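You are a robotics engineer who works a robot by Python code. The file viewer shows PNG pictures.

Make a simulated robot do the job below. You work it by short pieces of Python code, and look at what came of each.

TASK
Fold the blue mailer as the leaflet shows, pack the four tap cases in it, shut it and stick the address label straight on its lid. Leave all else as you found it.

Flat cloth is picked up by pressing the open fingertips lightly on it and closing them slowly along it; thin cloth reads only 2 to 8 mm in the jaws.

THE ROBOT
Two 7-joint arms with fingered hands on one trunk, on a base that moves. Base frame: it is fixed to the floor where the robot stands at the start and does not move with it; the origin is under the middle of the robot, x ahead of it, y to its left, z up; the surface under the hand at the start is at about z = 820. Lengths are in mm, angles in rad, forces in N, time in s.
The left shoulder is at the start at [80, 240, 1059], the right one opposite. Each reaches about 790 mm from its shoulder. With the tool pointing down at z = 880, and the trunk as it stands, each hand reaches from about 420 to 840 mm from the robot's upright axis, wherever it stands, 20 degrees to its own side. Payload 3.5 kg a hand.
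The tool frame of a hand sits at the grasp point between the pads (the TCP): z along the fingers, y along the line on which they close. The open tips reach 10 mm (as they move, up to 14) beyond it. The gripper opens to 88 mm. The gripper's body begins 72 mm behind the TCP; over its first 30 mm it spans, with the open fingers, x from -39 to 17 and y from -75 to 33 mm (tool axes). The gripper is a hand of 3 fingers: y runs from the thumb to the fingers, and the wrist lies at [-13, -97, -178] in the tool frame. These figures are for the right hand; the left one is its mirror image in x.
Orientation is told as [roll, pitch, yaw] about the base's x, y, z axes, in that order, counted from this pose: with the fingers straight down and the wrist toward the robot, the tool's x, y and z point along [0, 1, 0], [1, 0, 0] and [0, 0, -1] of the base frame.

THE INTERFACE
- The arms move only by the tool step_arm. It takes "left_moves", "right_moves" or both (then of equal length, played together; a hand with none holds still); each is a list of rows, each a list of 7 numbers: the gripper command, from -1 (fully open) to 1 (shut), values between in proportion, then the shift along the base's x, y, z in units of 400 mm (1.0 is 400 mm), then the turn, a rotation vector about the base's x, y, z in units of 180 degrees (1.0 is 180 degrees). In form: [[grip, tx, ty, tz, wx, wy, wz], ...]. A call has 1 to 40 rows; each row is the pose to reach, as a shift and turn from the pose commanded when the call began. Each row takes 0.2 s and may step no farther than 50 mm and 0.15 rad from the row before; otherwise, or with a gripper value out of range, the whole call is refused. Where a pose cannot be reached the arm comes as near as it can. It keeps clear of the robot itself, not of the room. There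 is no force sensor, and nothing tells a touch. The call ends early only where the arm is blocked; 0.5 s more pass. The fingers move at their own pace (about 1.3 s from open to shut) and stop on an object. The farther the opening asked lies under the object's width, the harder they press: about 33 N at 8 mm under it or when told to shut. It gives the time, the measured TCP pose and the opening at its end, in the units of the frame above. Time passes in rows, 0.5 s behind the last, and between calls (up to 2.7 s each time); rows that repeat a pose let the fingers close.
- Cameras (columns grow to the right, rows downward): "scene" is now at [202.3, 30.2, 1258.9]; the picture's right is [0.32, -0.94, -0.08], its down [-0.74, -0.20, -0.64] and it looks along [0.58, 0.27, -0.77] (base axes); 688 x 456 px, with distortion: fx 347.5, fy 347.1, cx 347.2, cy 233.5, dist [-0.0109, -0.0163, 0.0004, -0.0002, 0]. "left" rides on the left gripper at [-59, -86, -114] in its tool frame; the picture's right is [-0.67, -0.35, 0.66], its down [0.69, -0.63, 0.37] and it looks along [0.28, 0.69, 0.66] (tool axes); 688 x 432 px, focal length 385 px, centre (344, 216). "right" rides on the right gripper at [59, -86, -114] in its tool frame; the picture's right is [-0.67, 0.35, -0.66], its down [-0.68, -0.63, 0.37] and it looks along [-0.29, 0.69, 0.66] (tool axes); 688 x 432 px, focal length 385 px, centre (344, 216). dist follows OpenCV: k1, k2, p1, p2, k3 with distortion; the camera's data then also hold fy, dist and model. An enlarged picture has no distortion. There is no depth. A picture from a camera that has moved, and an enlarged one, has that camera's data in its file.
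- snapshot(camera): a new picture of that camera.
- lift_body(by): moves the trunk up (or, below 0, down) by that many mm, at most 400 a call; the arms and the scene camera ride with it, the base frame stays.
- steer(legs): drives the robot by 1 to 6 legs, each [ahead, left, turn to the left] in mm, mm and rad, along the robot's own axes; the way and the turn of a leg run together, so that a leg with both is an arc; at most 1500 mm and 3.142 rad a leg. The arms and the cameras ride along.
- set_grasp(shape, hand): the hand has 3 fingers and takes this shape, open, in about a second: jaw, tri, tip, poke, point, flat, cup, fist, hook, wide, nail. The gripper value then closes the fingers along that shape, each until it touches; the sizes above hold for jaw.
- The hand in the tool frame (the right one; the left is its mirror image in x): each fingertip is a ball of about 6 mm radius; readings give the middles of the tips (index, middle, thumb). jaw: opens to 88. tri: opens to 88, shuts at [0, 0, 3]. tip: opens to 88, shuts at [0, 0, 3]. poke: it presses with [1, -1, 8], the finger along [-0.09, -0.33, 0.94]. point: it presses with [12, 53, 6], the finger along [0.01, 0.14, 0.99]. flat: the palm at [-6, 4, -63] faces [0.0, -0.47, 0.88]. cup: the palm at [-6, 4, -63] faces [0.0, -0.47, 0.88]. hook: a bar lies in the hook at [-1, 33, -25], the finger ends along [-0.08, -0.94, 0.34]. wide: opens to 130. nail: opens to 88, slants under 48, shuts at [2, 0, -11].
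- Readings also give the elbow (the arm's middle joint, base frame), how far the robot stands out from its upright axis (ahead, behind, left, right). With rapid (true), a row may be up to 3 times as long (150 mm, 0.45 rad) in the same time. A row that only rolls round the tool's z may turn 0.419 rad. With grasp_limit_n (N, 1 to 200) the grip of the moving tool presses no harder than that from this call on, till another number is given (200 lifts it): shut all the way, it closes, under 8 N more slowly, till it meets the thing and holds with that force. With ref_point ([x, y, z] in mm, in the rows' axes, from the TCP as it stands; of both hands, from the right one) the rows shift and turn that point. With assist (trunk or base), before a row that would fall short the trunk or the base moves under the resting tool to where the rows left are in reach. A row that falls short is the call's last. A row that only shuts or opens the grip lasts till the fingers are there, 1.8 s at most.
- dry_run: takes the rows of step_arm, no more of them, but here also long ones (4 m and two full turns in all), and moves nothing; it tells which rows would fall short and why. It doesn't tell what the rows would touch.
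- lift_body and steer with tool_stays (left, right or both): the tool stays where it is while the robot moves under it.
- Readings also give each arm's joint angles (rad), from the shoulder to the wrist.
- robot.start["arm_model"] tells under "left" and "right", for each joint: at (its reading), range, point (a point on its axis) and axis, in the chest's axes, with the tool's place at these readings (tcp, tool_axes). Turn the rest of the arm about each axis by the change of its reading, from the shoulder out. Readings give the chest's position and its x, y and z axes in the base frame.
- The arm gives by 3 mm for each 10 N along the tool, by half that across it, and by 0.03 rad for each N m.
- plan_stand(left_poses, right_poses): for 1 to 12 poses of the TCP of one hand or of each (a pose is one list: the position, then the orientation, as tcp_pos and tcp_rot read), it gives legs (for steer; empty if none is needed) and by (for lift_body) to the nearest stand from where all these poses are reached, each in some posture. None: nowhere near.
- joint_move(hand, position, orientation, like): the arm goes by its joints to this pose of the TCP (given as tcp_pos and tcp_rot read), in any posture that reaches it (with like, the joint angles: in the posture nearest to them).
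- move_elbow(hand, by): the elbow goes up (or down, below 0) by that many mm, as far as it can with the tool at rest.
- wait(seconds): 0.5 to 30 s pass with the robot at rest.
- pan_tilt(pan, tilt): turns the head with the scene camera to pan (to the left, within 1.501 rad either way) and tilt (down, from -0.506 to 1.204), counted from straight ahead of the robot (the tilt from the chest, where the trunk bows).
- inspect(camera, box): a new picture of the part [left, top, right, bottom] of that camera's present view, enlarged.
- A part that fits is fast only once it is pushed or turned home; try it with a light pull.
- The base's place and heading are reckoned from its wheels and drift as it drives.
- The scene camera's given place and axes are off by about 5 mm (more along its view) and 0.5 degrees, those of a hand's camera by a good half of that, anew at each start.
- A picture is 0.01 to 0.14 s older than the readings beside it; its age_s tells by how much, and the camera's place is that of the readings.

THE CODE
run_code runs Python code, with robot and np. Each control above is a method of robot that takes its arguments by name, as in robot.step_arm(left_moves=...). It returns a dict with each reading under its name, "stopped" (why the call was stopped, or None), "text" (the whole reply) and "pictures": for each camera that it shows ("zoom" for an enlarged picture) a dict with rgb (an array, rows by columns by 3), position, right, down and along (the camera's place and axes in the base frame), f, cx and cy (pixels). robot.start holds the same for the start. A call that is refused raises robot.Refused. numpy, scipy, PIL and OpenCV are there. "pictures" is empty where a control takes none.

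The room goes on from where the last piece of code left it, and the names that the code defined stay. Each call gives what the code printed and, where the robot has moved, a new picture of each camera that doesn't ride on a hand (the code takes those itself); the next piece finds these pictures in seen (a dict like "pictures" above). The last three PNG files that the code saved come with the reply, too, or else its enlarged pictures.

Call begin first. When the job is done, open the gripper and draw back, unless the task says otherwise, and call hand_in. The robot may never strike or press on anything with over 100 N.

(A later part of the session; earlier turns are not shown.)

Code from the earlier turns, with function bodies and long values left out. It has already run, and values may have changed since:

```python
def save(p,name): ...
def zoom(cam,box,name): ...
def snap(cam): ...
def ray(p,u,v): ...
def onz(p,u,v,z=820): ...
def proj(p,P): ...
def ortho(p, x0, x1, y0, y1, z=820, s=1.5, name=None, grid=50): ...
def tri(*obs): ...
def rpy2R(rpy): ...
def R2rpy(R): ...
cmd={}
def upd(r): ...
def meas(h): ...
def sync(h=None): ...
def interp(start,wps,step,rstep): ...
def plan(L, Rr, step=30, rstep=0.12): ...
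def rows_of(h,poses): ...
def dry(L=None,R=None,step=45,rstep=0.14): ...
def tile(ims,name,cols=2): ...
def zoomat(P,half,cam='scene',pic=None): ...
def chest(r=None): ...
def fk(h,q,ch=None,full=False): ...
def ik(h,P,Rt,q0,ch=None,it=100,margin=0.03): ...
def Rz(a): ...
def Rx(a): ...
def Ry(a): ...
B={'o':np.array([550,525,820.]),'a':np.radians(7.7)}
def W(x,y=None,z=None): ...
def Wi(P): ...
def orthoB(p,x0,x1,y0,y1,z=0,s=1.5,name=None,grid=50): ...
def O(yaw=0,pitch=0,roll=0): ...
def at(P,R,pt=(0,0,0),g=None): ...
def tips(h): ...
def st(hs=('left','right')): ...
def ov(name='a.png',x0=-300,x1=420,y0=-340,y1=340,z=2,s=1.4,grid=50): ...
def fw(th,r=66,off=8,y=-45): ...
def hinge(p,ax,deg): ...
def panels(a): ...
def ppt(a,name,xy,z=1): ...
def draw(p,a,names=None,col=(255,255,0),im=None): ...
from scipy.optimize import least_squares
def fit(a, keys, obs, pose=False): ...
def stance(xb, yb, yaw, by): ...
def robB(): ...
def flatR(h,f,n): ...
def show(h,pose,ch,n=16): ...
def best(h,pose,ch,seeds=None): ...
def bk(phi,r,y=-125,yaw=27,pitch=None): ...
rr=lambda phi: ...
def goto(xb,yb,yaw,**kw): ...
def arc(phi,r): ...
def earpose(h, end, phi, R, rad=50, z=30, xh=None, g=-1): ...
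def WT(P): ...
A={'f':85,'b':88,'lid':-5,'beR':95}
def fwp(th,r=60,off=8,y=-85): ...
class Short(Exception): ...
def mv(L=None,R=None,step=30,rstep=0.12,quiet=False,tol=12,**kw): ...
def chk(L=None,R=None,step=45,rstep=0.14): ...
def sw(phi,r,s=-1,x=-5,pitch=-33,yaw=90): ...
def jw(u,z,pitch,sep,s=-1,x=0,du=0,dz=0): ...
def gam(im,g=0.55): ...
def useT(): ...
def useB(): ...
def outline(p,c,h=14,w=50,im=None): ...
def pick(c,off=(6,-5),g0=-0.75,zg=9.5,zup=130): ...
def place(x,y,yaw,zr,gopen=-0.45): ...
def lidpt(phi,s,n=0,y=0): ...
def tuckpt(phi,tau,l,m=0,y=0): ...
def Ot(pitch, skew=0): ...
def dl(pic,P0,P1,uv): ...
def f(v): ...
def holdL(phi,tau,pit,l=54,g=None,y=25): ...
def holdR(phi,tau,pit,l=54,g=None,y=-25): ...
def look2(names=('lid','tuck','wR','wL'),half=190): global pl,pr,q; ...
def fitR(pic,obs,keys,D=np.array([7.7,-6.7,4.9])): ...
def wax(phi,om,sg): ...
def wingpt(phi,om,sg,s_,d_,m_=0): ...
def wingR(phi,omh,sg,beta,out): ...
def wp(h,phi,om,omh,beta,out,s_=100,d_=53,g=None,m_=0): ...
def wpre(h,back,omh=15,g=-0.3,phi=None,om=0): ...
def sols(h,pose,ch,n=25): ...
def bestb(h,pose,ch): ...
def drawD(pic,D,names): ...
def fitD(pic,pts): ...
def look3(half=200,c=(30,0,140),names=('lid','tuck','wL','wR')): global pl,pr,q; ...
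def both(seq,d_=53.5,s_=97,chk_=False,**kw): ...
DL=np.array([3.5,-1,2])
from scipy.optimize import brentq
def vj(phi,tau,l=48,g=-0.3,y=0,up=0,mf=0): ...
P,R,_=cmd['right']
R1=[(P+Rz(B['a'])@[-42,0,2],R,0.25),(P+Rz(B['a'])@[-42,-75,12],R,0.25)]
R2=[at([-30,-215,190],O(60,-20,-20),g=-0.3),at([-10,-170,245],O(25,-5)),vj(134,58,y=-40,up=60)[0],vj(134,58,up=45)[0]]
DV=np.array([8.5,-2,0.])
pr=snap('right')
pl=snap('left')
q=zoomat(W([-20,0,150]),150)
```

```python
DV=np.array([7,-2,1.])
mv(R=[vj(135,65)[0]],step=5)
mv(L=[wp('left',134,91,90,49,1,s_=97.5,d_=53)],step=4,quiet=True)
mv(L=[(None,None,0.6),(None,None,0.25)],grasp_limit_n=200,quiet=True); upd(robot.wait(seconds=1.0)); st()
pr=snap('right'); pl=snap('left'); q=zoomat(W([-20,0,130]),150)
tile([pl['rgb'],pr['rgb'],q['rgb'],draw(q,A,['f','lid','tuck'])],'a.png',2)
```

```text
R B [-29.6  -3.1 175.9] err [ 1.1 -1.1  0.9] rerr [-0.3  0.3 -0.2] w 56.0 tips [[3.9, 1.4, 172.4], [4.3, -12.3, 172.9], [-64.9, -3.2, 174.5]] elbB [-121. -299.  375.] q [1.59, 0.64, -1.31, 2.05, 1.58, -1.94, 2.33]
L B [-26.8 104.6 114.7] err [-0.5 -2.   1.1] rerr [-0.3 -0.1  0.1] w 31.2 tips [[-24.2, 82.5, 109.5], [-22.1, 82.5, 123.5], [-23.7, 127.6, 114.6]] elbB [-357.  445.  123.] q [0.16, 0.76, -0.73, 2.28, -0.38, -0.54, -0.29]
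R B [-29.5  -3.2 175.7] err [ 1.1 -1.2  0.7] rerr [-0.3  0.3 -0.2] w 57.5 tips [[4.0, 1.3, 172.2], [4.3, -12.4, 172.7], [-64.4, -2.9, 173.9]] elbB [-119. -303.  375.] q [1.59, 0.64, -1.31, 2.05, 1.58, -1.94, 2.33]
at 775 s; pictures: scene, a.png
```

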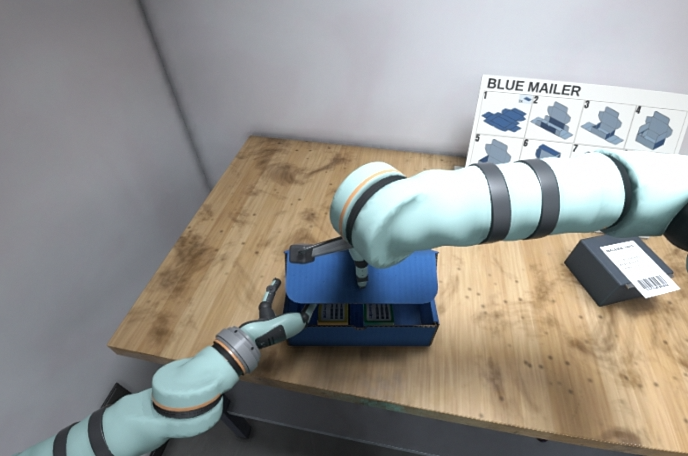

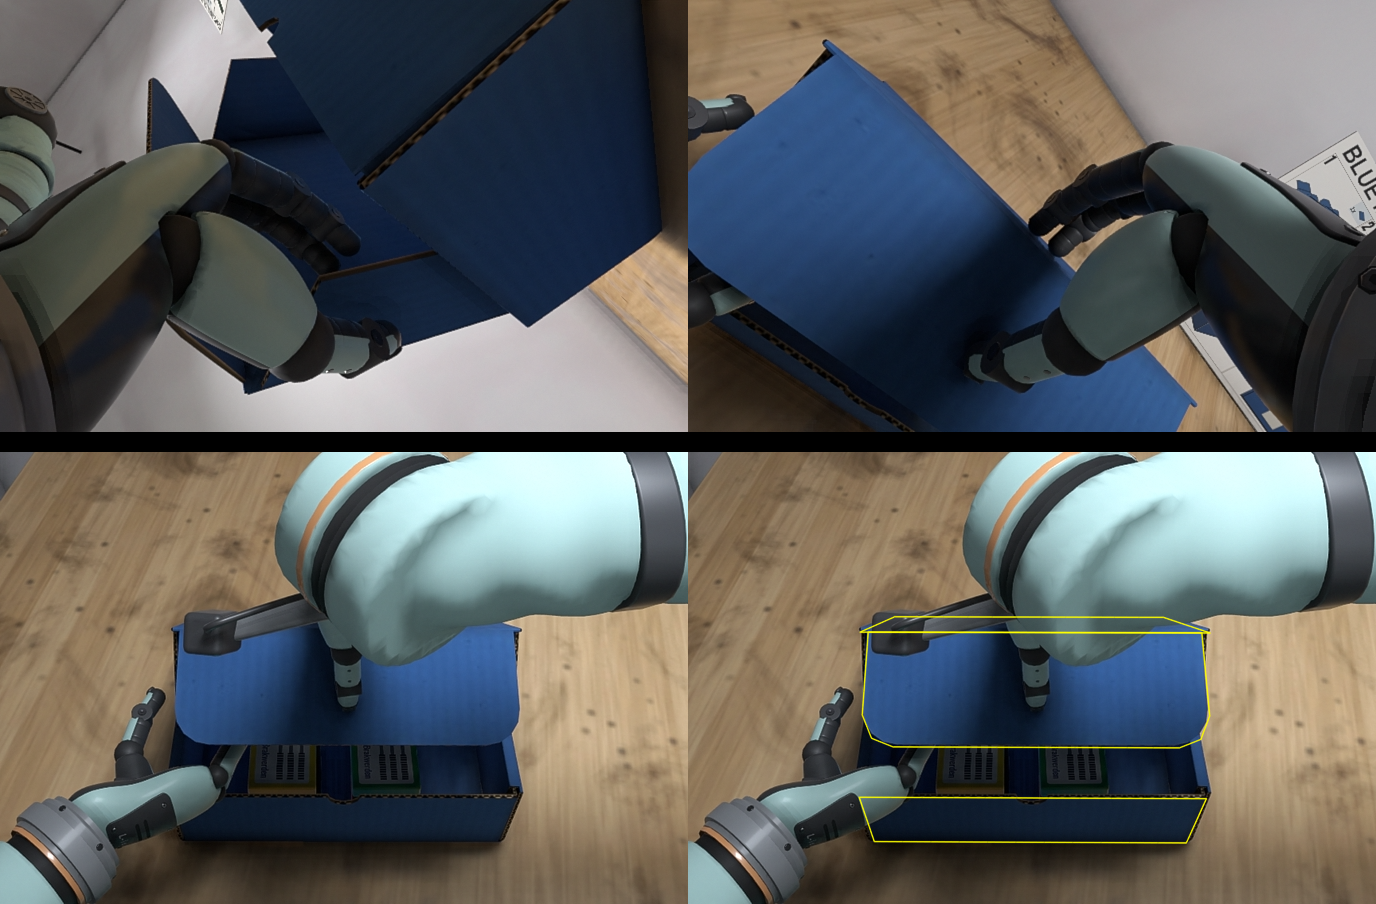

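```python
P,R,_=cmd['left']
L1=[(P+Rz(B['a'])@[-42,0,2],R,0.25),(P+Rz(B['a'])@[-42,80,12],R,0.25)]
L2=[at([0,235,170],O(-80,-10,30),g=-0.8),at([105,190,140],O(-87.7)),at([112,52,110],O(-87.7)),at([108,52,58],O(-87.7))]
chk(L=L1+L2)
mv(L=L1,step=15); mv(L=L2,step=30)
pr=snap('right'); pl=snap('left'); q=zoomat(W([0,30,110]),170)
tile([pl['rgb'],drawD(pl,DL,['b','lid','sL']),pr['rgb'],q['rgb']],'a.png',2)
```

```text
L B [-68.4 185.9 125.6] err [-0.  -0.7  0. ] rerr [-0.3 -0.1 -0. ] w 31.3 tips [[-65.7, 163.8, 120.4], [-63.7, 163.8, 134.4], [-65.1, 208.9, 125.5]] elbB [-442.  493.  171.] q [-0.16, 0.95, -0.46, 2.41, -0.51, -0.3, -0.22]
L B [108.9  50.9  58.3] err [ 0.9 -1.1  0.3] rerr [ 0.  -0.2  0.1] w 80.0 tips [[105.9, 4.5, 55.3], [121.6, 6.2, 54.7], [107.8, 97.1, 56.7]] elbB [-105.  324.  308.] q [1.35, 0.64, -1.32, 1.1, 2.28, -1.07, -0.7]
at 782 s; pictures: scene, a.png
```

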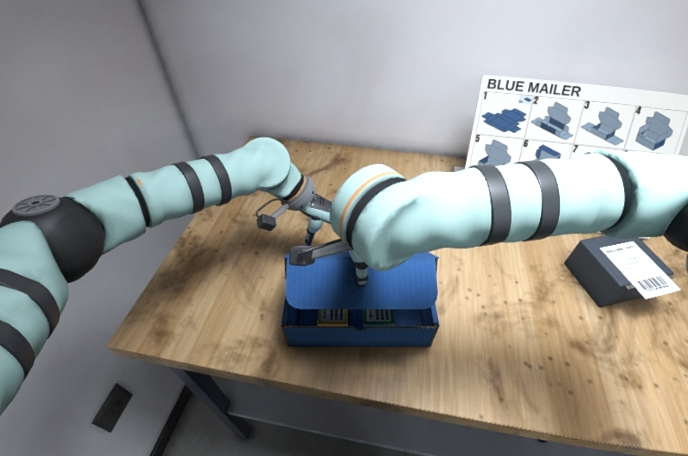

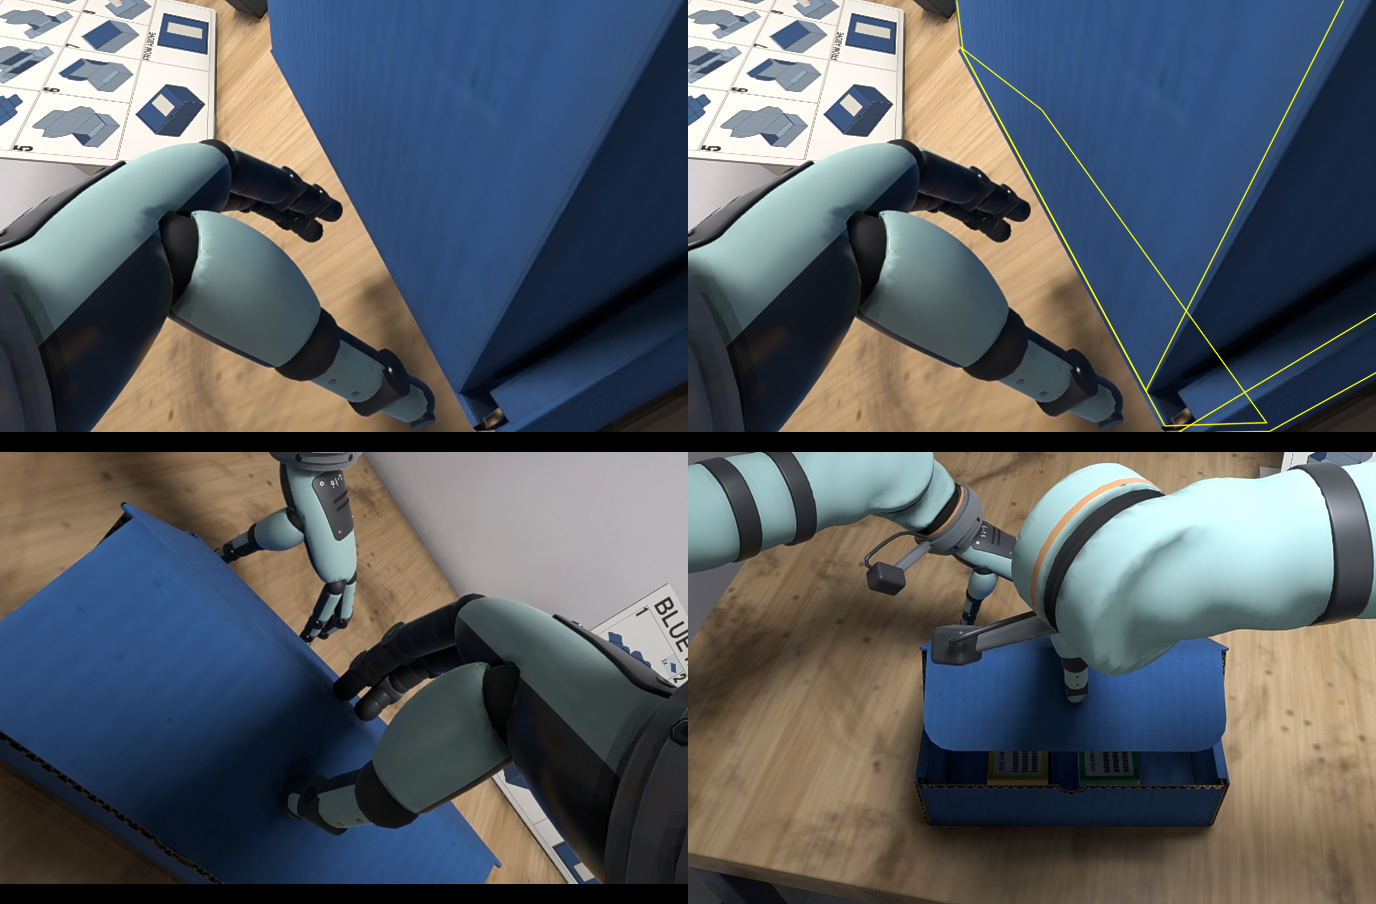

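```python
mv(L=[at([94,48,58],O(-87.7))],step=6); st(['right'])
q=zoomat(W([-40,0,120]),110); pr=snap('right'); pl=snap('left')
tile([pl['rgb'],pr['rgb'],q['rgb'],draw(q,A,['f','lid','tuck'])],'a.png',2)
```

```text
L B [95.4 47.8 58. ] err [ 1.4 -0.2  0. ] rerr [ 0.1 -0.3  0.2] w 80.0 tips [[92.6, 1.4, 54.9], [108.2, 3.2, 54.4], [94.2, 94.0, 56.5]] elbB [-111.  333.  306.] q [1.35, 0.67, -1.34, 1.19, 2.24, -1.03, -0.65]
R B [-29.6  -3.6 175.5] err [ 1.1 -1.6  0.5] rerr [-0.3  0.3 -0.2] w 41.6 tips [[-4.0, 0.9, 170.0], [-3.9, -12.9, 172.2], [-58.8, -3.6, 173.3]] elbB [-120. -302.  375.] q [1.59, 0.64, -1.32, 2.05, 1.58, -1.94, 2.33]
at 783 s; pictures: scene, a.png
```

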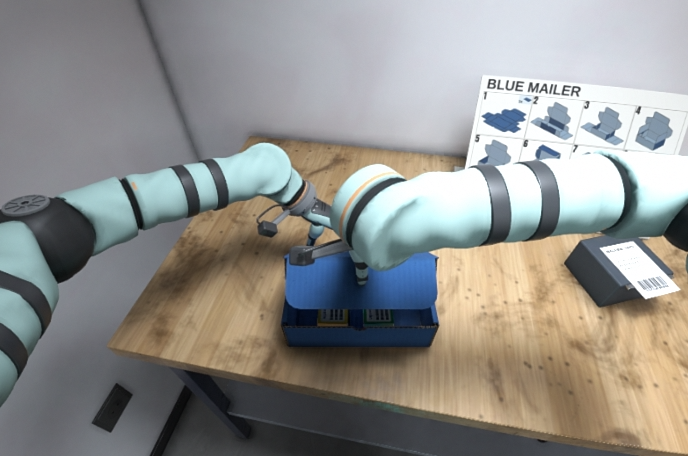

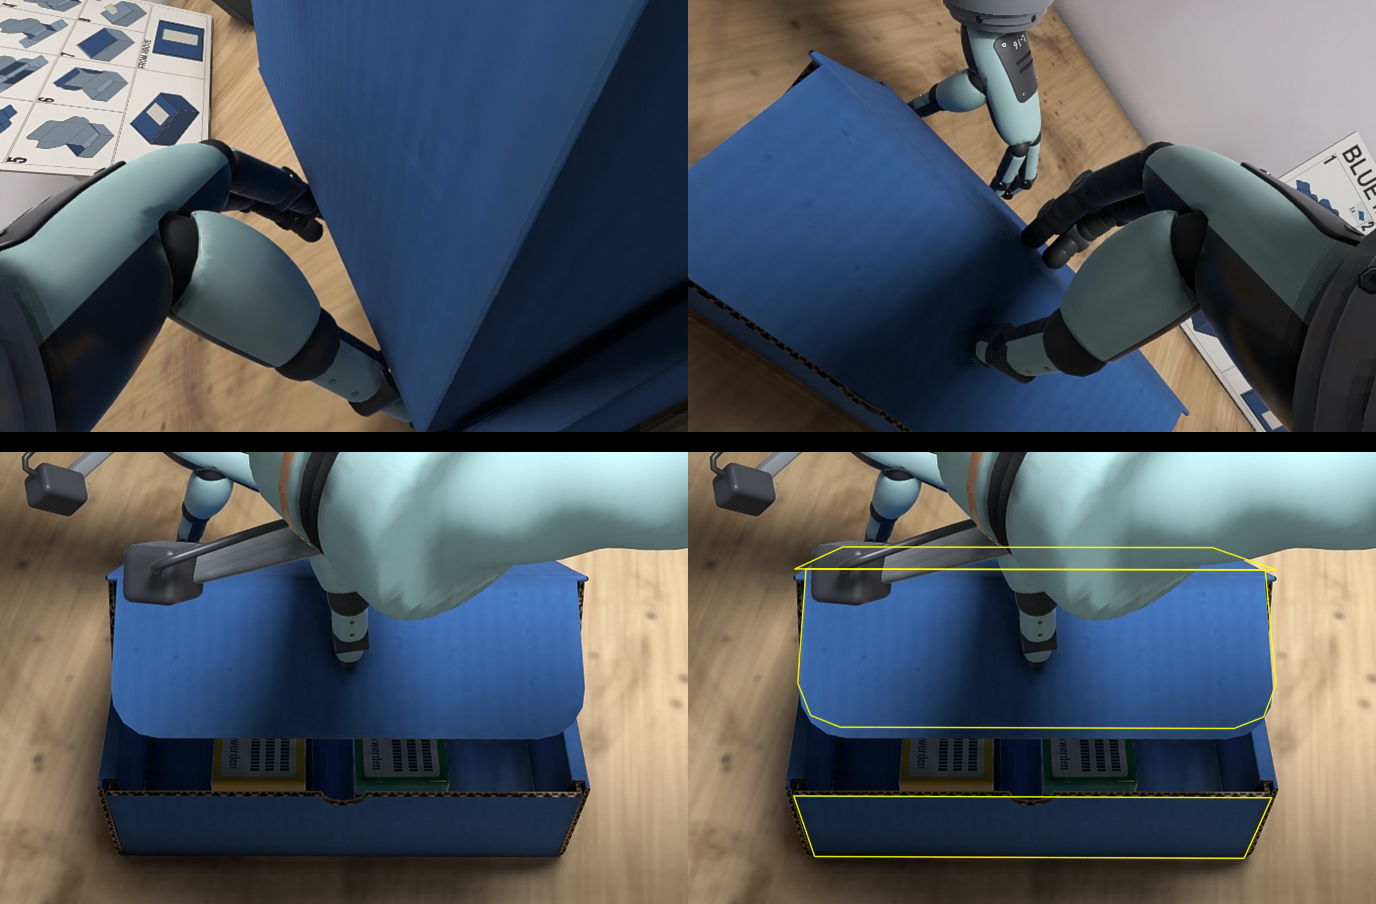

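```python
print(cmd['right'][2])
r=upd(robot.wait(seconds=1.0)); st(['right'])
mv(R=[(None,None,-0.3)],grasp_limit_n=200); 
for i in range(2):
    r=upd(robot.wait(seconds=1.5)); st(['right'])
print(r['text'][-900:])
```

```text
-0.3
R B [-29.6  -3.6 175.5] err [ 1.1 -1.6  0.5] rerr [-0.3  0.3 -0.2] w 41.7 tips [[-4.0, 0.9, 170.0], [-3.9, -12.9, 172.2], [-58.8, -3.6, 173.3]] elbB [-120. -302.  375.] q [1.59, 0.64, -1.32, 2.05, 1.58, -1.94, 2.33]
R B [-29.7  -3.6 175.5] err [ 1.  -1.6  0.5] rerr [-0.3  0.3 -0.2] w 41.7 tips [[-4.1, 0.9, 170.0], [-4.0, -12.9, 172.2], [-58.9, -3.6, 173.3]] elbB [-120. -302.  375.] q [1.59, 0.64, -1.32, 2.05, 1.58, -1.94, 2.33]
R B [-29.7  -3.6 175.5] err [ 1.  -1.6  0.5] rerr [-0.3  0.3 -0.2] w 41.7 tips [[-4.1, 0.9, 170.0], [-4.0, -12.9, 172.2], [-58.9, -3.6, 173.3]] elbB [-120. -302.  375.] q [1.59, 0.64, -1.32, 2.05, 1.58, -1.94, 2.33]
R B [-30.1  -3.5 174.8] err [ 0.6 -1.5 -0.2] rerr [-0.3  0.3 -0.2] w 41.7 tips [[-4.5, 1.0, 169.3], [-4.4, -12.8, 171.5], [-59.3, -3.6, 172.6]] elbB [-120. -302.  375.] q [1.59, 0.64, -1.32, 2.05, 1.58, -1.94, 2.33]
clock: 787.3
left_tcp_pos: [562.7, 477.3, 879.8]
left_tcp_rot: [0.004, 0.0, -1.196]
left_width: 80.5
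left_shape: jaw
left_fingertips: [[-4.7, 44.9, 4.1], [10.8, 45.2, 3.6], [0.0, -46.7, 2.2]]
left_joint angles: [1.347, 0.667, -1.339, 1.192, 2.241, -1.03, -0.648]
left_elbow: [275.4, 679.7, 1128.0]
right_tcp_pos: [460.8, 388.1, 996.5]
right_tcp_rot: [-0.005, 0.035, 0.328]
right_width: 41.7
right_shape: jaw
right_fingertips: [[4.6, 25.7, 4.6], [-9.2, 25.8, 2.4], [-0.1, -29.1, 3.2]]
right_joint angles: [1.587, 0.644, -1.316, 2.053, 1.581, -1.944, 2.332]
right_elbow: [472.7, 76.4, 1196.9]
trunk travel left (down, up): [-255.0, 200.0]
robot x, y, heading: [42.1, 264.4, 0.29]
stands out: [619.0, 248.0, 400.0, 358.0]
chest position: [47.9, 267.2, 1179.6]
chest axes: [[0.9532, 0.2821, -0.1087], [-0.2838, 0.9589, -0.0003], [0.1042, 0.0312, 0.9941]]
head pan, tilt: [0.051, 0.723]
at 787 s; pictures: scene
```

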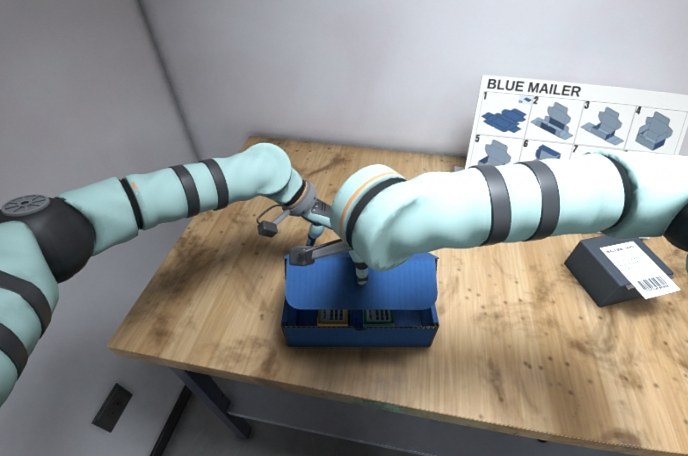

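```python
def vj2(phi,tau,l=39,sep=54.8,y=-1,mf=0):
    Pt=tuckpt(phi,tau,l,-7.5,y)
    sf=brentq(lambda s:np.linalg.norm(lidpt(phi,s,-7.5-mf,y)-Pt)-sep,60,165)
    Pf=lidpt(phi,sf,-7.5-mf,y); d=Pf-Pt; pit=-np.degrees(np.arctan2(d[2],d[0]))
    R=O(0,pit); return at(Pt+DV,R,(0,-29.1,3.2)),sf,pit
for a in ((136.5,67),(139,80),(142,90),(145,100),(147,110),(156,110)): v=vj2(*a); print(a,Wi(v[0][0]).round(),round(v[1]),round(v[2]))
seq=[vj2(*a)[0] for a in ((137,72),(138,80),(140,88),(142,95))]
chk(R=seq)
mv(R=seq,step=5,rstep=0.05); st(['left'])
def look4(half=110,c=(-40,0,120)):
    global q,pr,pl
    q=zoomat(W(list(c)),half); pr=snap('right'); pl=snap('left')
    tile([pl['rgb'],pr['rgb'],q['rgb'],draw(q,A,['f','lid','tuck'])],'a.png',2)
A.update(lid=142-87.7,tuck=92); look4()
```

```text
(136.5, 67) [-31.  -3. 177.] 132 -4
(139, 80) [-32.  -3. 167.] 129 -13
(142, 90) [-34.  -3. 156.] 126 -20
(145, 100) [-33.  -3. 146.] 120 -24
(147, 110) [-28.  -3. 138.] 112 -25
(156, 110) [-36.  -3. 120.] 112 -34
R B [-30.8  -3.  155.3] err [0.5 0.  1. ] rerr [ 0.2  0.2 -0.1] w 57.5 tips [[3.5, 2.3, 163.5], [3.1, -13.2, 164.2], [-63.4, -2.4, 140.9]] elbB [-119. -291.  345.] q [1.53, 0.58, -1.52, 2.21, 1.18, -2.2, 2.7]
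L B [94.  46.1 59.4] err [ 0.  -1.9  1.4] rerr [ 0.  -0.2  0.2] w 80.5 tips [[91.3, 0.1, 56.7], [106.8, 1.4, 55.8], [92.0, 92.8, 57.2]] elbB [-111.  333.  306.] q [1.35, 0.66, -1.34, 1.19, 2.24, -1.03, -0.65]
at 790 s; pictures: scene, a.png
```

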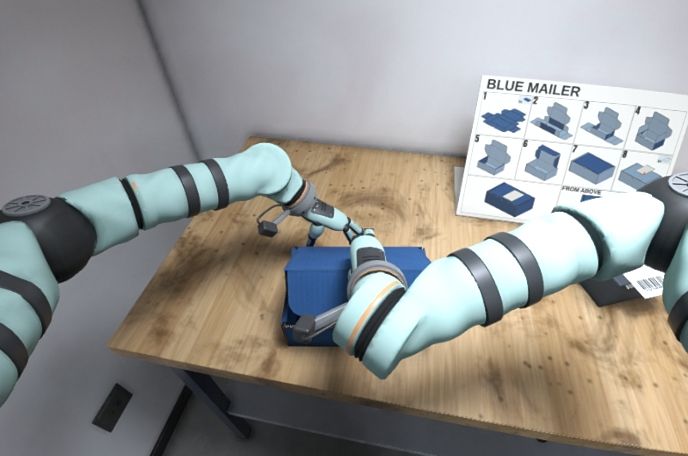

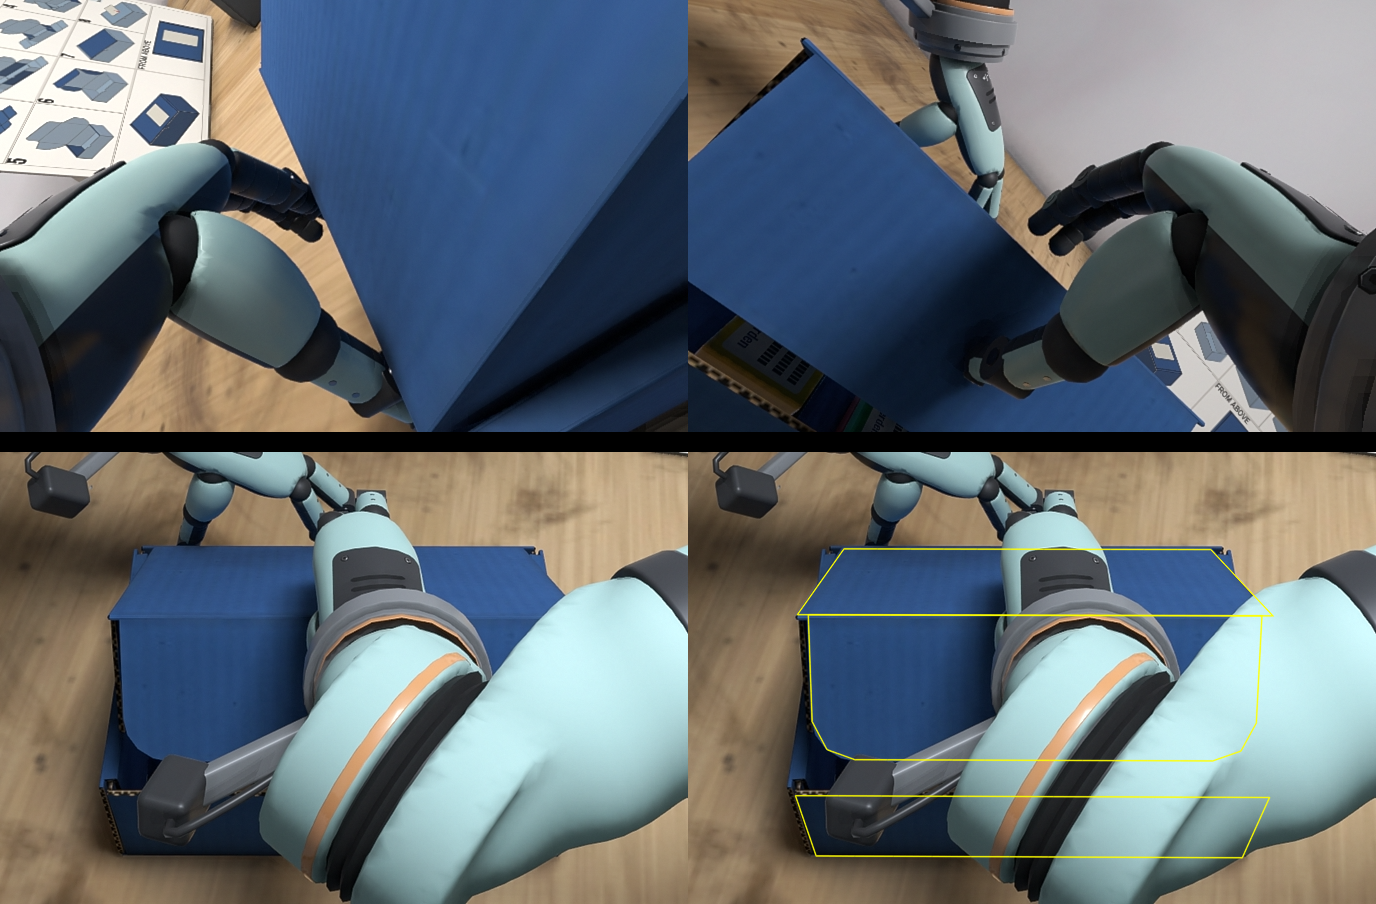

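```python
def fitLT(cornerQ,cornerR,tipR,wallR=None):
    def f(v):
        a=dict(A); a['lid'],a['tuck']=v[:2]; D=np.array([v[2],-2.5,v[3]])
        e=list(proj(q,W(ppt(a,'lid',(300,108.5),0)))[0]-cornerQ)
        if cornerR is not None: e+=list(0.5*(proj(pr,W(ppt(a,'lid',(300,108.5),0)+D))[0]-cornerR))
        e+=[dl(pr,ppt(a,'tuck',(371,-20),0)+D,ppt(a,'tuck',(371,60),0)+D,uv) for uv in tipR]
        if wallR: e+=[dl(pr,ppt(a,'f',(-153,20),2)+D,ppt(a,'f',(-153,60),2)+D,uv) for uv in wallR]
        return e+[(v[2]-7)/2,(v[3]-1)/2]
    s=least_squares(f,[A['lid'],A['tuck'],7,1]); A['lid'],A['tuck']=s.x[:2]
    print('phi',A['lid']+87.7,'tau',A['tuck'],'D',s.x[2:],'res',np.array(s.fun)); print('tip',ppt(A,'tuck',(371,0),0),'wall inner top',ppt(A,'f',(-153,0),2))
fitLT((109,617-452),(117,39),[(0,279),(235,431)],[(8,348),(110,417)])
```

```text
phi 142.95981896008297 tau 91.3882040607273 D [10.5  0.4] res [-0.   0.3  0.2 -0.5 -3.8  4.6  1.9 -1.8  1.8 -0.3]
tip [-80.4   0.  109.4] wall inner top [-78.9   0.   78. ]
at 790 s; pictures: none, as the robot has not moved
```

```python
TH=np.array([0,-35,3.]); cur=[143,90.5]
def thumb_to(steps,l=41):
    global cur
    P,R,_=cmd['right']; T0=Wi(P+R@TH)-tuckpt(cur[0],cur[1],l,-8)
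    seq=[at(T0+tuckpt(phi,tau,l,-8),O(0,pit),TH) for phi,tau,pit in steps]
    chk(R=seq); mv(R=seq,step=4,rstep=0.04); cur=list(steps[-1][:2]); st(['left'])
thumb_to([(144,97,-25),(146,105,-28)])
A.update(lid=146-87.7,tuck=104); look4()
```

```text
R B [-29.5  -2.7 145.1] err [-1.5  0.3  1.3] rerr [-0.1  0.4  0.2] w 58.8 tips [[3.6, 2.9, 157.2], [3.2, -12.6, 158.0], [-58.8, -2.5, 125.9]] elbB [-123. -290.  314.] q [1.44, 0.54, -1.53, 2.22, 1.04, -2.32, 2.73]
L B [93.9 46.5 59.3] err [-0.1 -1.5  1.3] rerr [ 0.1 -0.3  0.2] w 79.4 tips [[90.7, 0.6, 55.8], [106.7, 1.9, 55.7], [91.9, 93.2, 57.2]] elbB [-107.  335.  308.] q [1.35, 0.67, -1.34, 1.2, 2.24, -1.03, -0.64]
at 791 s; pictures: scene, a.png
```

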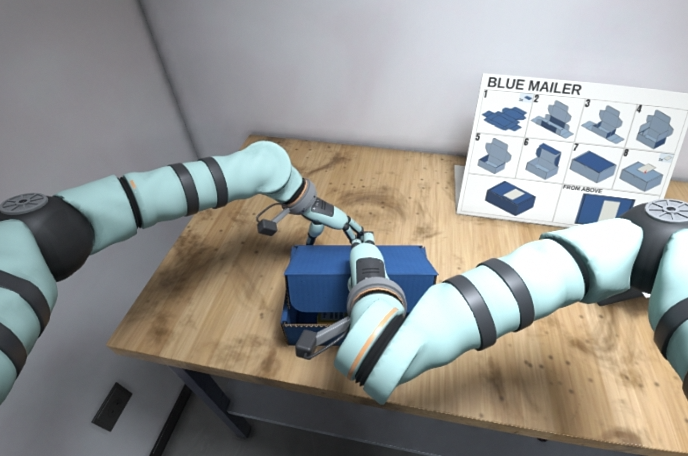

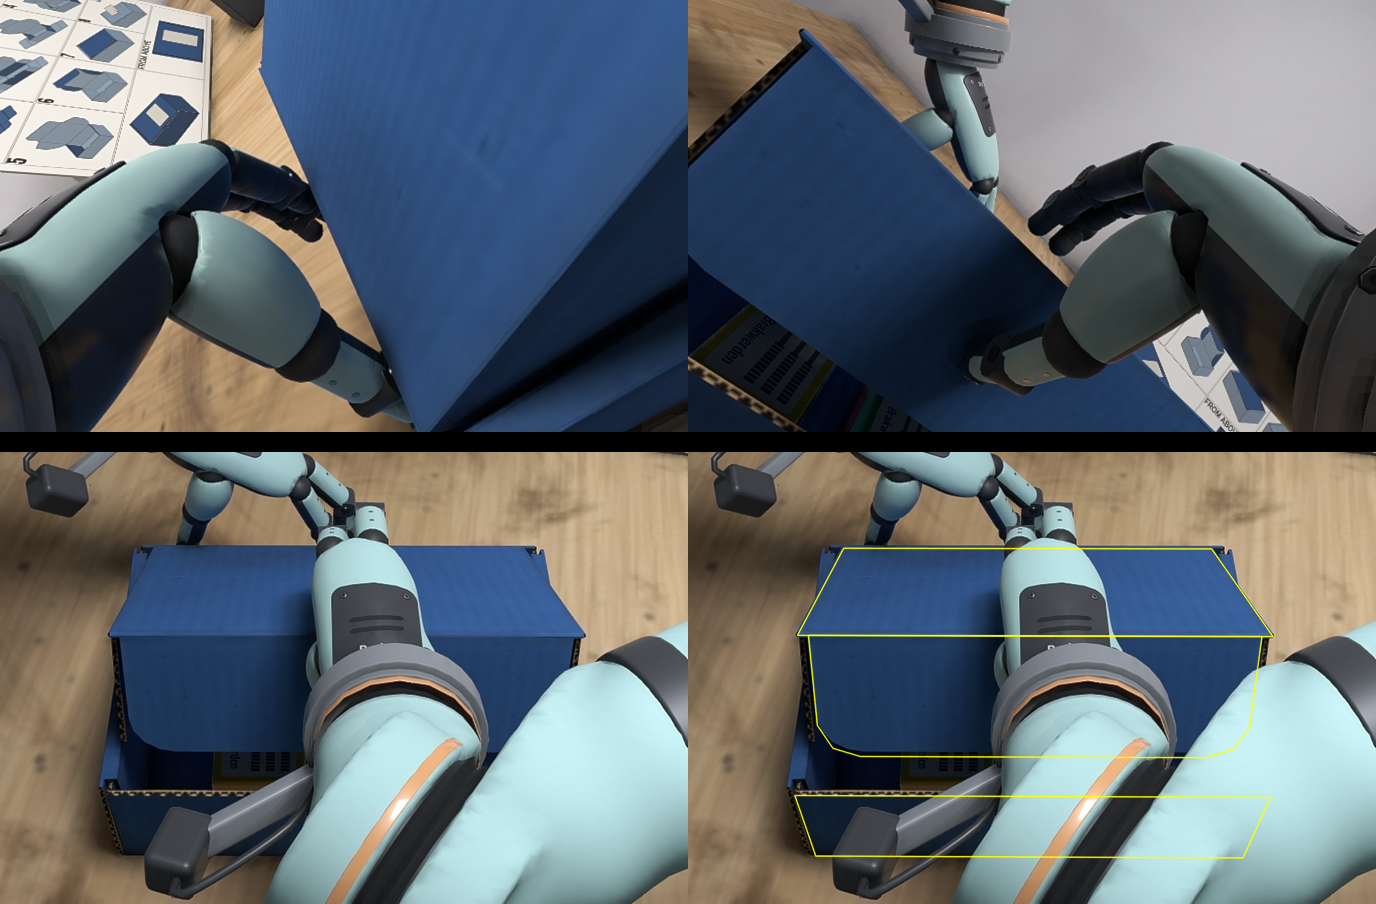

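```python
for a in ((146,105),(152,104),(158,103)): print(vj(*a,l=41,mf=3)[1:])
thumb_to([(150,104.5,-28),(154,104,-28),(158,103,-28)])
A.update(lid=158-87.7,tuck=103); look4()
```

```text
(96.56541940062814, np.float64(-13.82172750879127))
(97.35607914745759, np.float64(-19.896667126262813))
(98.1338550347461, np.float64(-25.956133835752542))
R B [-36.1  -4.3 113.8] err [-0.2 -1.3  0.2] rerr [-0.1  0.2  0.1] w 56.8 tips [[-3.0, 1.1, 126.0], [-3.4, -14.4, 126.8], [-65.8, -4.6, 95.8]] elbB [-140. -296.  257.] q [1.25, 0.51, -1.49, 2.19, 0.88, -2.33, 2.63]
L B [94.2 46.4 59.4] err [ 0.2 -1.6  1.4] rerr [ 0.  -0.2  0.2] w 80.1 tips [[91.2, 0.7, 56.6], [107.0, 1.7, 55.8], [92.2, 93.0, 57.2]] elbB [-107.  335.  308.] q [1.35, 0.67, -1.34, 1.2, 2.24, -1.03, -0.64]
at 793 s; pictures: scene, a.png
```

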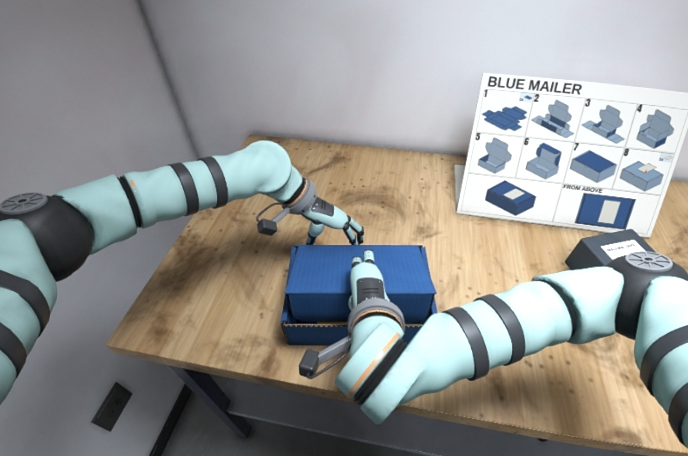

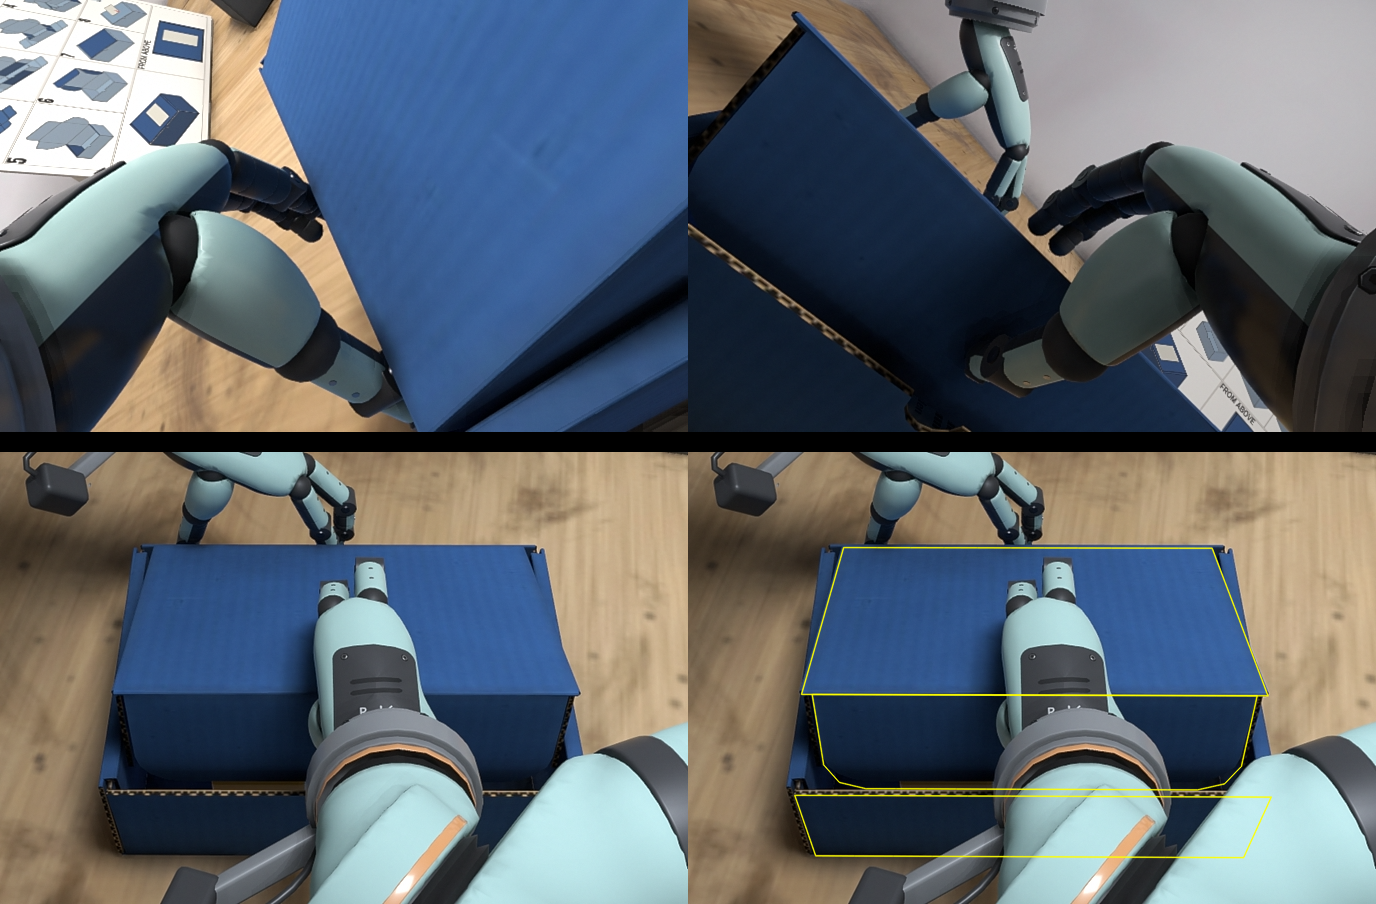

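```python
FG=np.array([-2,34.5,3.])
def fing(phi,s,pit,y=-5,dn=0): return at(lidpt(phi,s,-7+dn,y)+DV,O(0,pit),FG)
P,R,_=cmd['right']; T0=Wi(P+R@TH); print(Wi(P+R@FG),Wi(fing(158,100,-24)[0]+O(0,-24)@FG))
seq=[at(T0,O(0,-24),TH),fing(158.5,110,-19),fing(159,122,-10),fing(160,126,0)]
chk(R=seq); mv(R=seq,step=5,rstep=0.05)
mv(R=[fing(165,126,0),fing(170,126,0)],step=5); st(['left'])
A.update(lid=170-87.7,tuck=92); look4()
```

```text
[ -4.   -5.  127.1] [ -4.1  -7.  123. ]
R B [-62.6  -6.8 131.1] err [ 1.9 -1.8 -0.6] rerr [-0.1 -0.1  0.2] w 56.4 tips [[-29.3, -2.3, 128.4], [-28.7, -15.3, 128.7], [-97.3, -7.1, 129.0]] elbB [-129. -303.  294.] q [1.33, 0.56, -1.23, 2.17, 1.48, -2.22, 2.47]
R B [-70.7  -6.7 111.7] err [ 0.7 -1.7  0.9] rerr [-0.2 -0.1 -0. ] w 56.9 tips [[-36.7, -1.8, 107.4], [-36.8, -15.3, 109.3], [-105.4, -6.9, 109.5]] elbB [-133. -304.  279.] q [1.29, 0.55, -1.27, 2.17, 1.41, -2.21, 2.48]
L B [94.2 46.1 59.1] err [ 0.2 -1.9  1.1] rerr [ 0.  -0.2  0.1] w 80.9 tips [[91.5, 0.9, 55.2], [106.9, 1.4, 55.5], [92.3, 92.8, 56.9]] elbB [-107.  335.  308.] q [1.35, 0.67, -1.34, 1.2, 2.24, -1.03, -0.64]
at 798 s; pictures: scene, a.png
```

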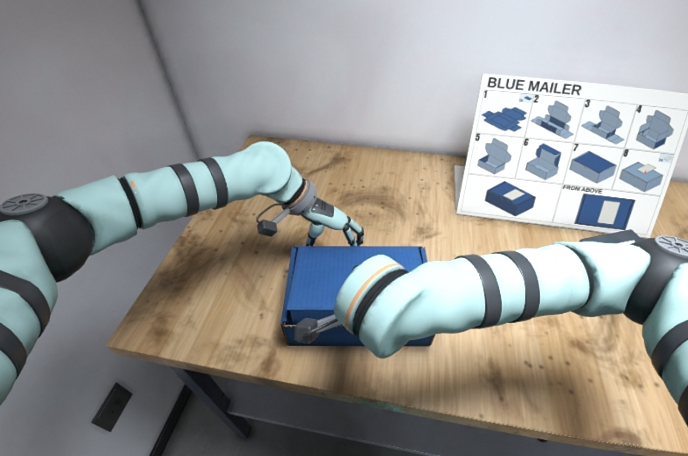

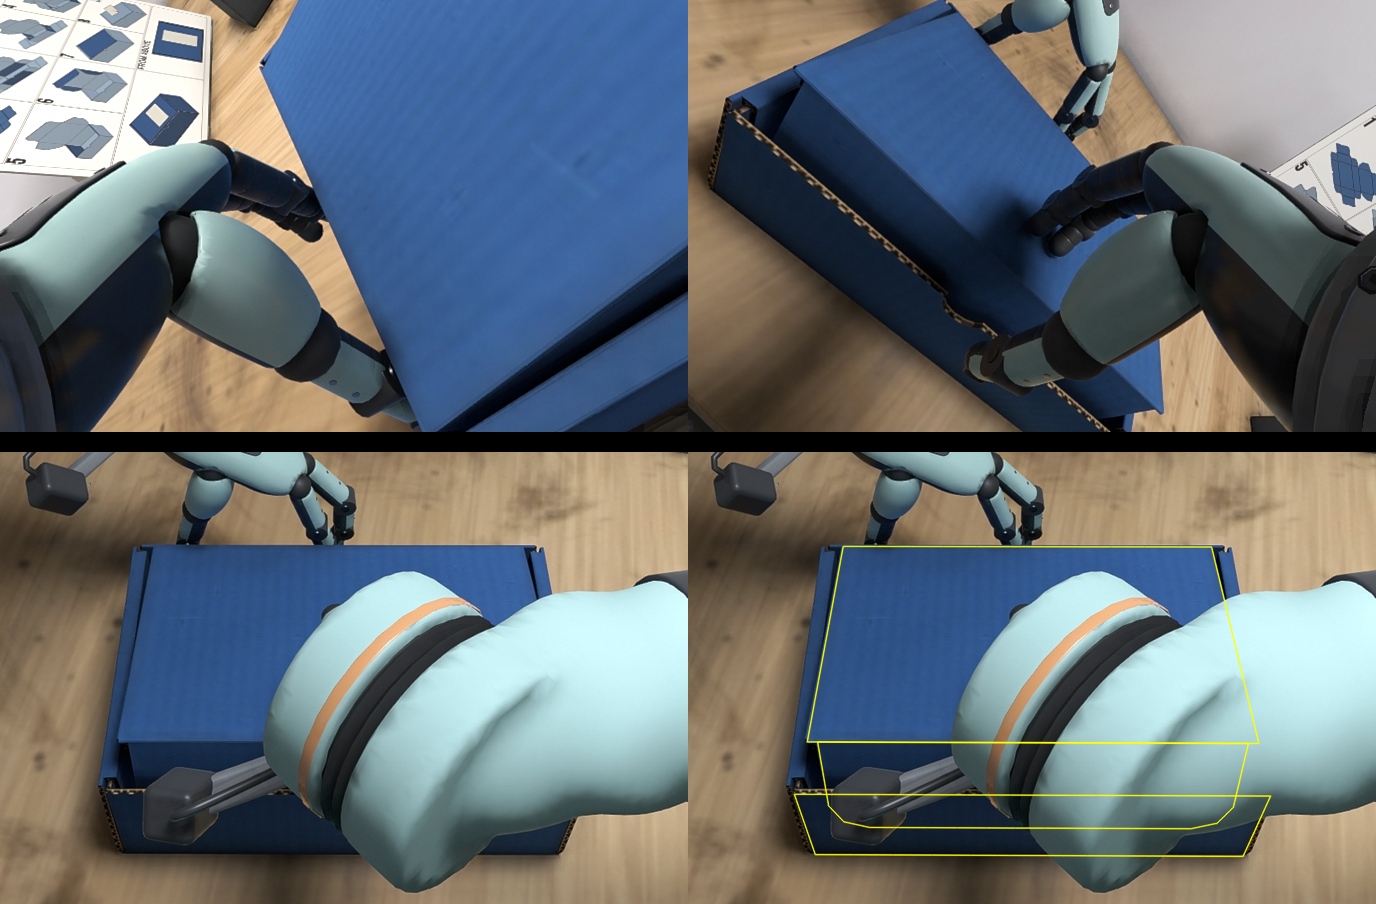

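```python
for phi in (175,178,180,181.5,183):
    mv(R=[fing(phi,126,0)],step=4)
    if meas('right')[0][2]-cmd['right'][0][2]>4.5: break
A.update(lid=180-87.7,tuck=88); look4()
```

```text
R B [-71.6  -6.4 100.4] err [ 1.8 -1.4  0.4] rerr [-0.2 -0.1 -0. ] w 57.2 tips [[-37.6, -1.5, 96.1], [-36.8, -15.3, 97.1], [-106.3, -6.6, 98.2]] elbB [-139. -301.  268.] q [1.26, 0.55, -1.29, 2.17, 1.37, -2.2, 2.48]
R B [-72.9  -5.9  92.9] err [ 1.3 -0.9 -0.5] rerr [-0.2 -0.1 -0. ] w 57.4 tips [[-38.9, -1.0, 88.6], [-38.1, -14.8, 89.6], [-107.6, -6.1, 90.7]] elbB [-139. -302.  264.] q [1.25, 0.54, -1.3, 2.16, 1.35, -2.19, 2.47]
R B [-72.4  -5.9  89.1] err [ 2.1 -0.9  0.1] rerr [-0.2 -0.1 -0. ] w 57.3 tips [[-38.3, -1.0, 84.8], [-37.6, -14.8, 85.8], [-107.1, -6.1, 86.9]] elbB [-140. -302.  262.] q [1.24, 0.54, -1.31, 2.15, 1.33, -2.18, 2.46]
R B [-73.   -5.5  86.1] err [ 1.7 -0.5  0.4] rerr [-0.2 -0.1 -0. ] w 57.4 tips [[-38.9, -0.6, 81.8], [-37.3, -15.3, 82.0], [-107.6, -5.7, 83.9]] elbB [-141. -306.  262.] q [1.23, 0.54, -1.31, 2.15, 1.32, -2.17, 2.46]
R B [-74.5  -6.6  85.7] err [ 0.2 -1.6  3.3] rerr [-0.2 -0.3  0.1] w 56.9 tips [[-40.5, -1.6, 81.6], [-40.2, -15.1, 83.2], [-109.2, -6.8, 83.4]] elbB [-141. -305.  259.] q [1.23, 0.54, -1.31, 2.15, 1.3, -2.17, 2.45]
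at 802 s; pictures: scene, a.png
```

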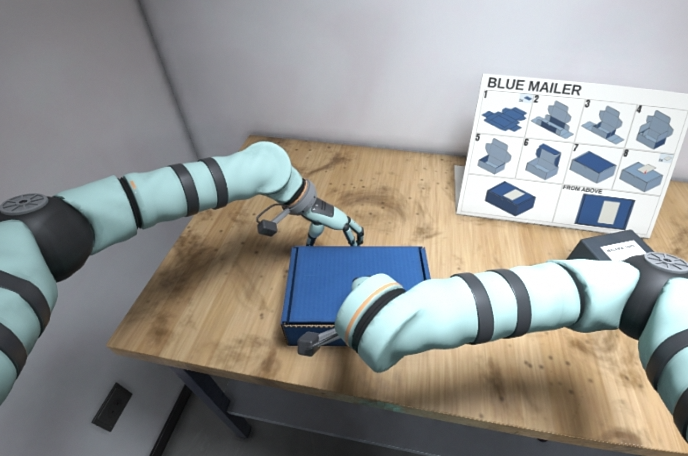

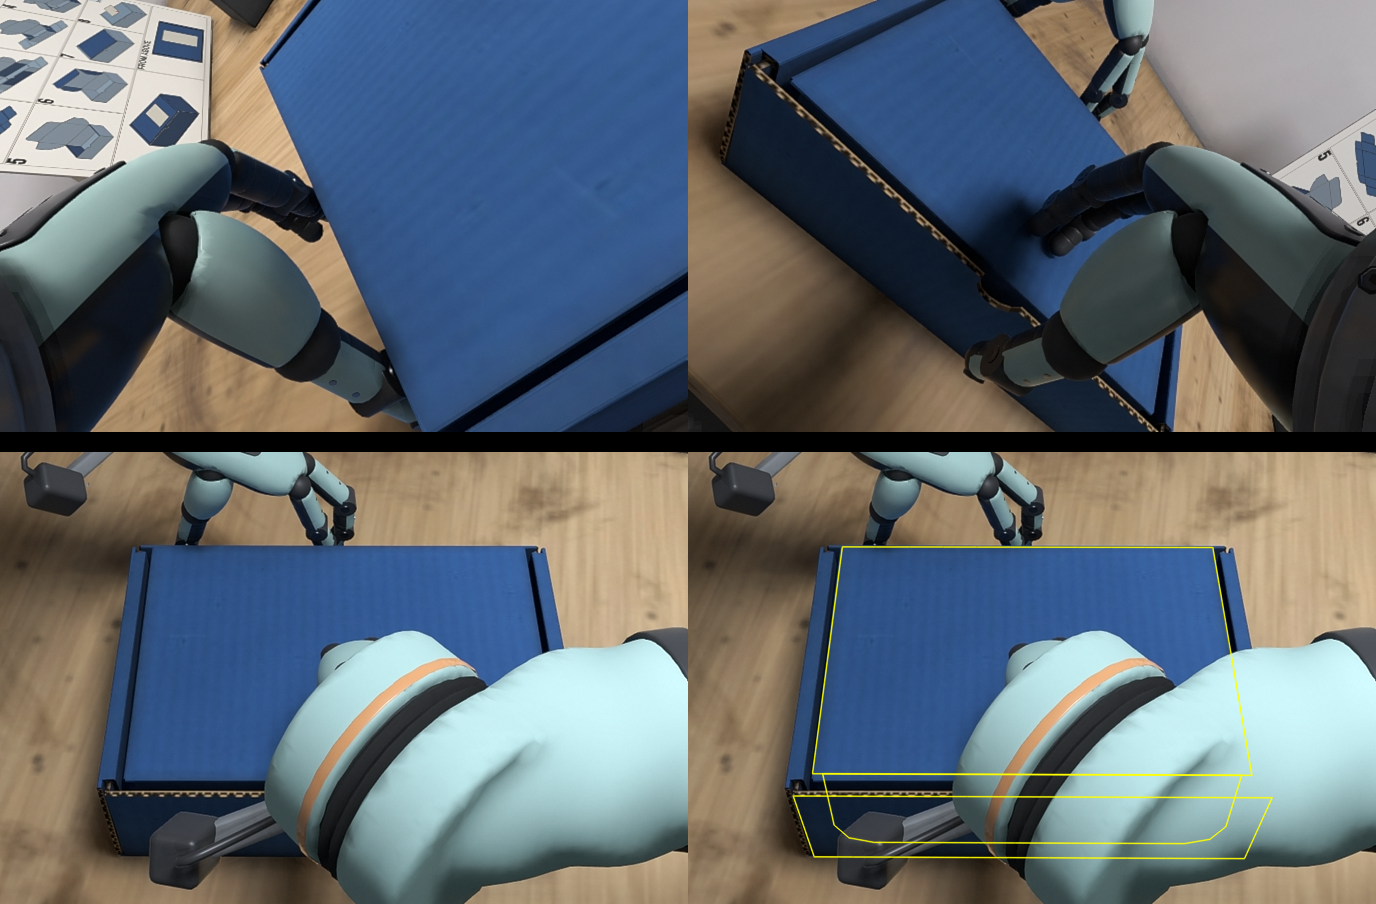

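```python
upd(robot.wait(seconds=6))
mv(R=[fing(181,126,0),fing(179,126,0),fing(174,126,0)],step=2)
upd(robot.wait(seconds=1.5))
look4()
```

```text
R B [-73.   -5.5 101.6] err [ 0.1 -0.5 -0.5] rerr [-0.2 -0.1  0.1] w 56.9 tips [[-39.0, -0.6, 98.5], [-37.5, -15.0, 97.4], [-107.6, -5.8, 99.4]] elbB [-140. -303.  270.] q [1.27, 0.55, -1.29, 2.17, 1.38, -2.2, 2.48]
at 813 s; pictures: scene, a.png
```

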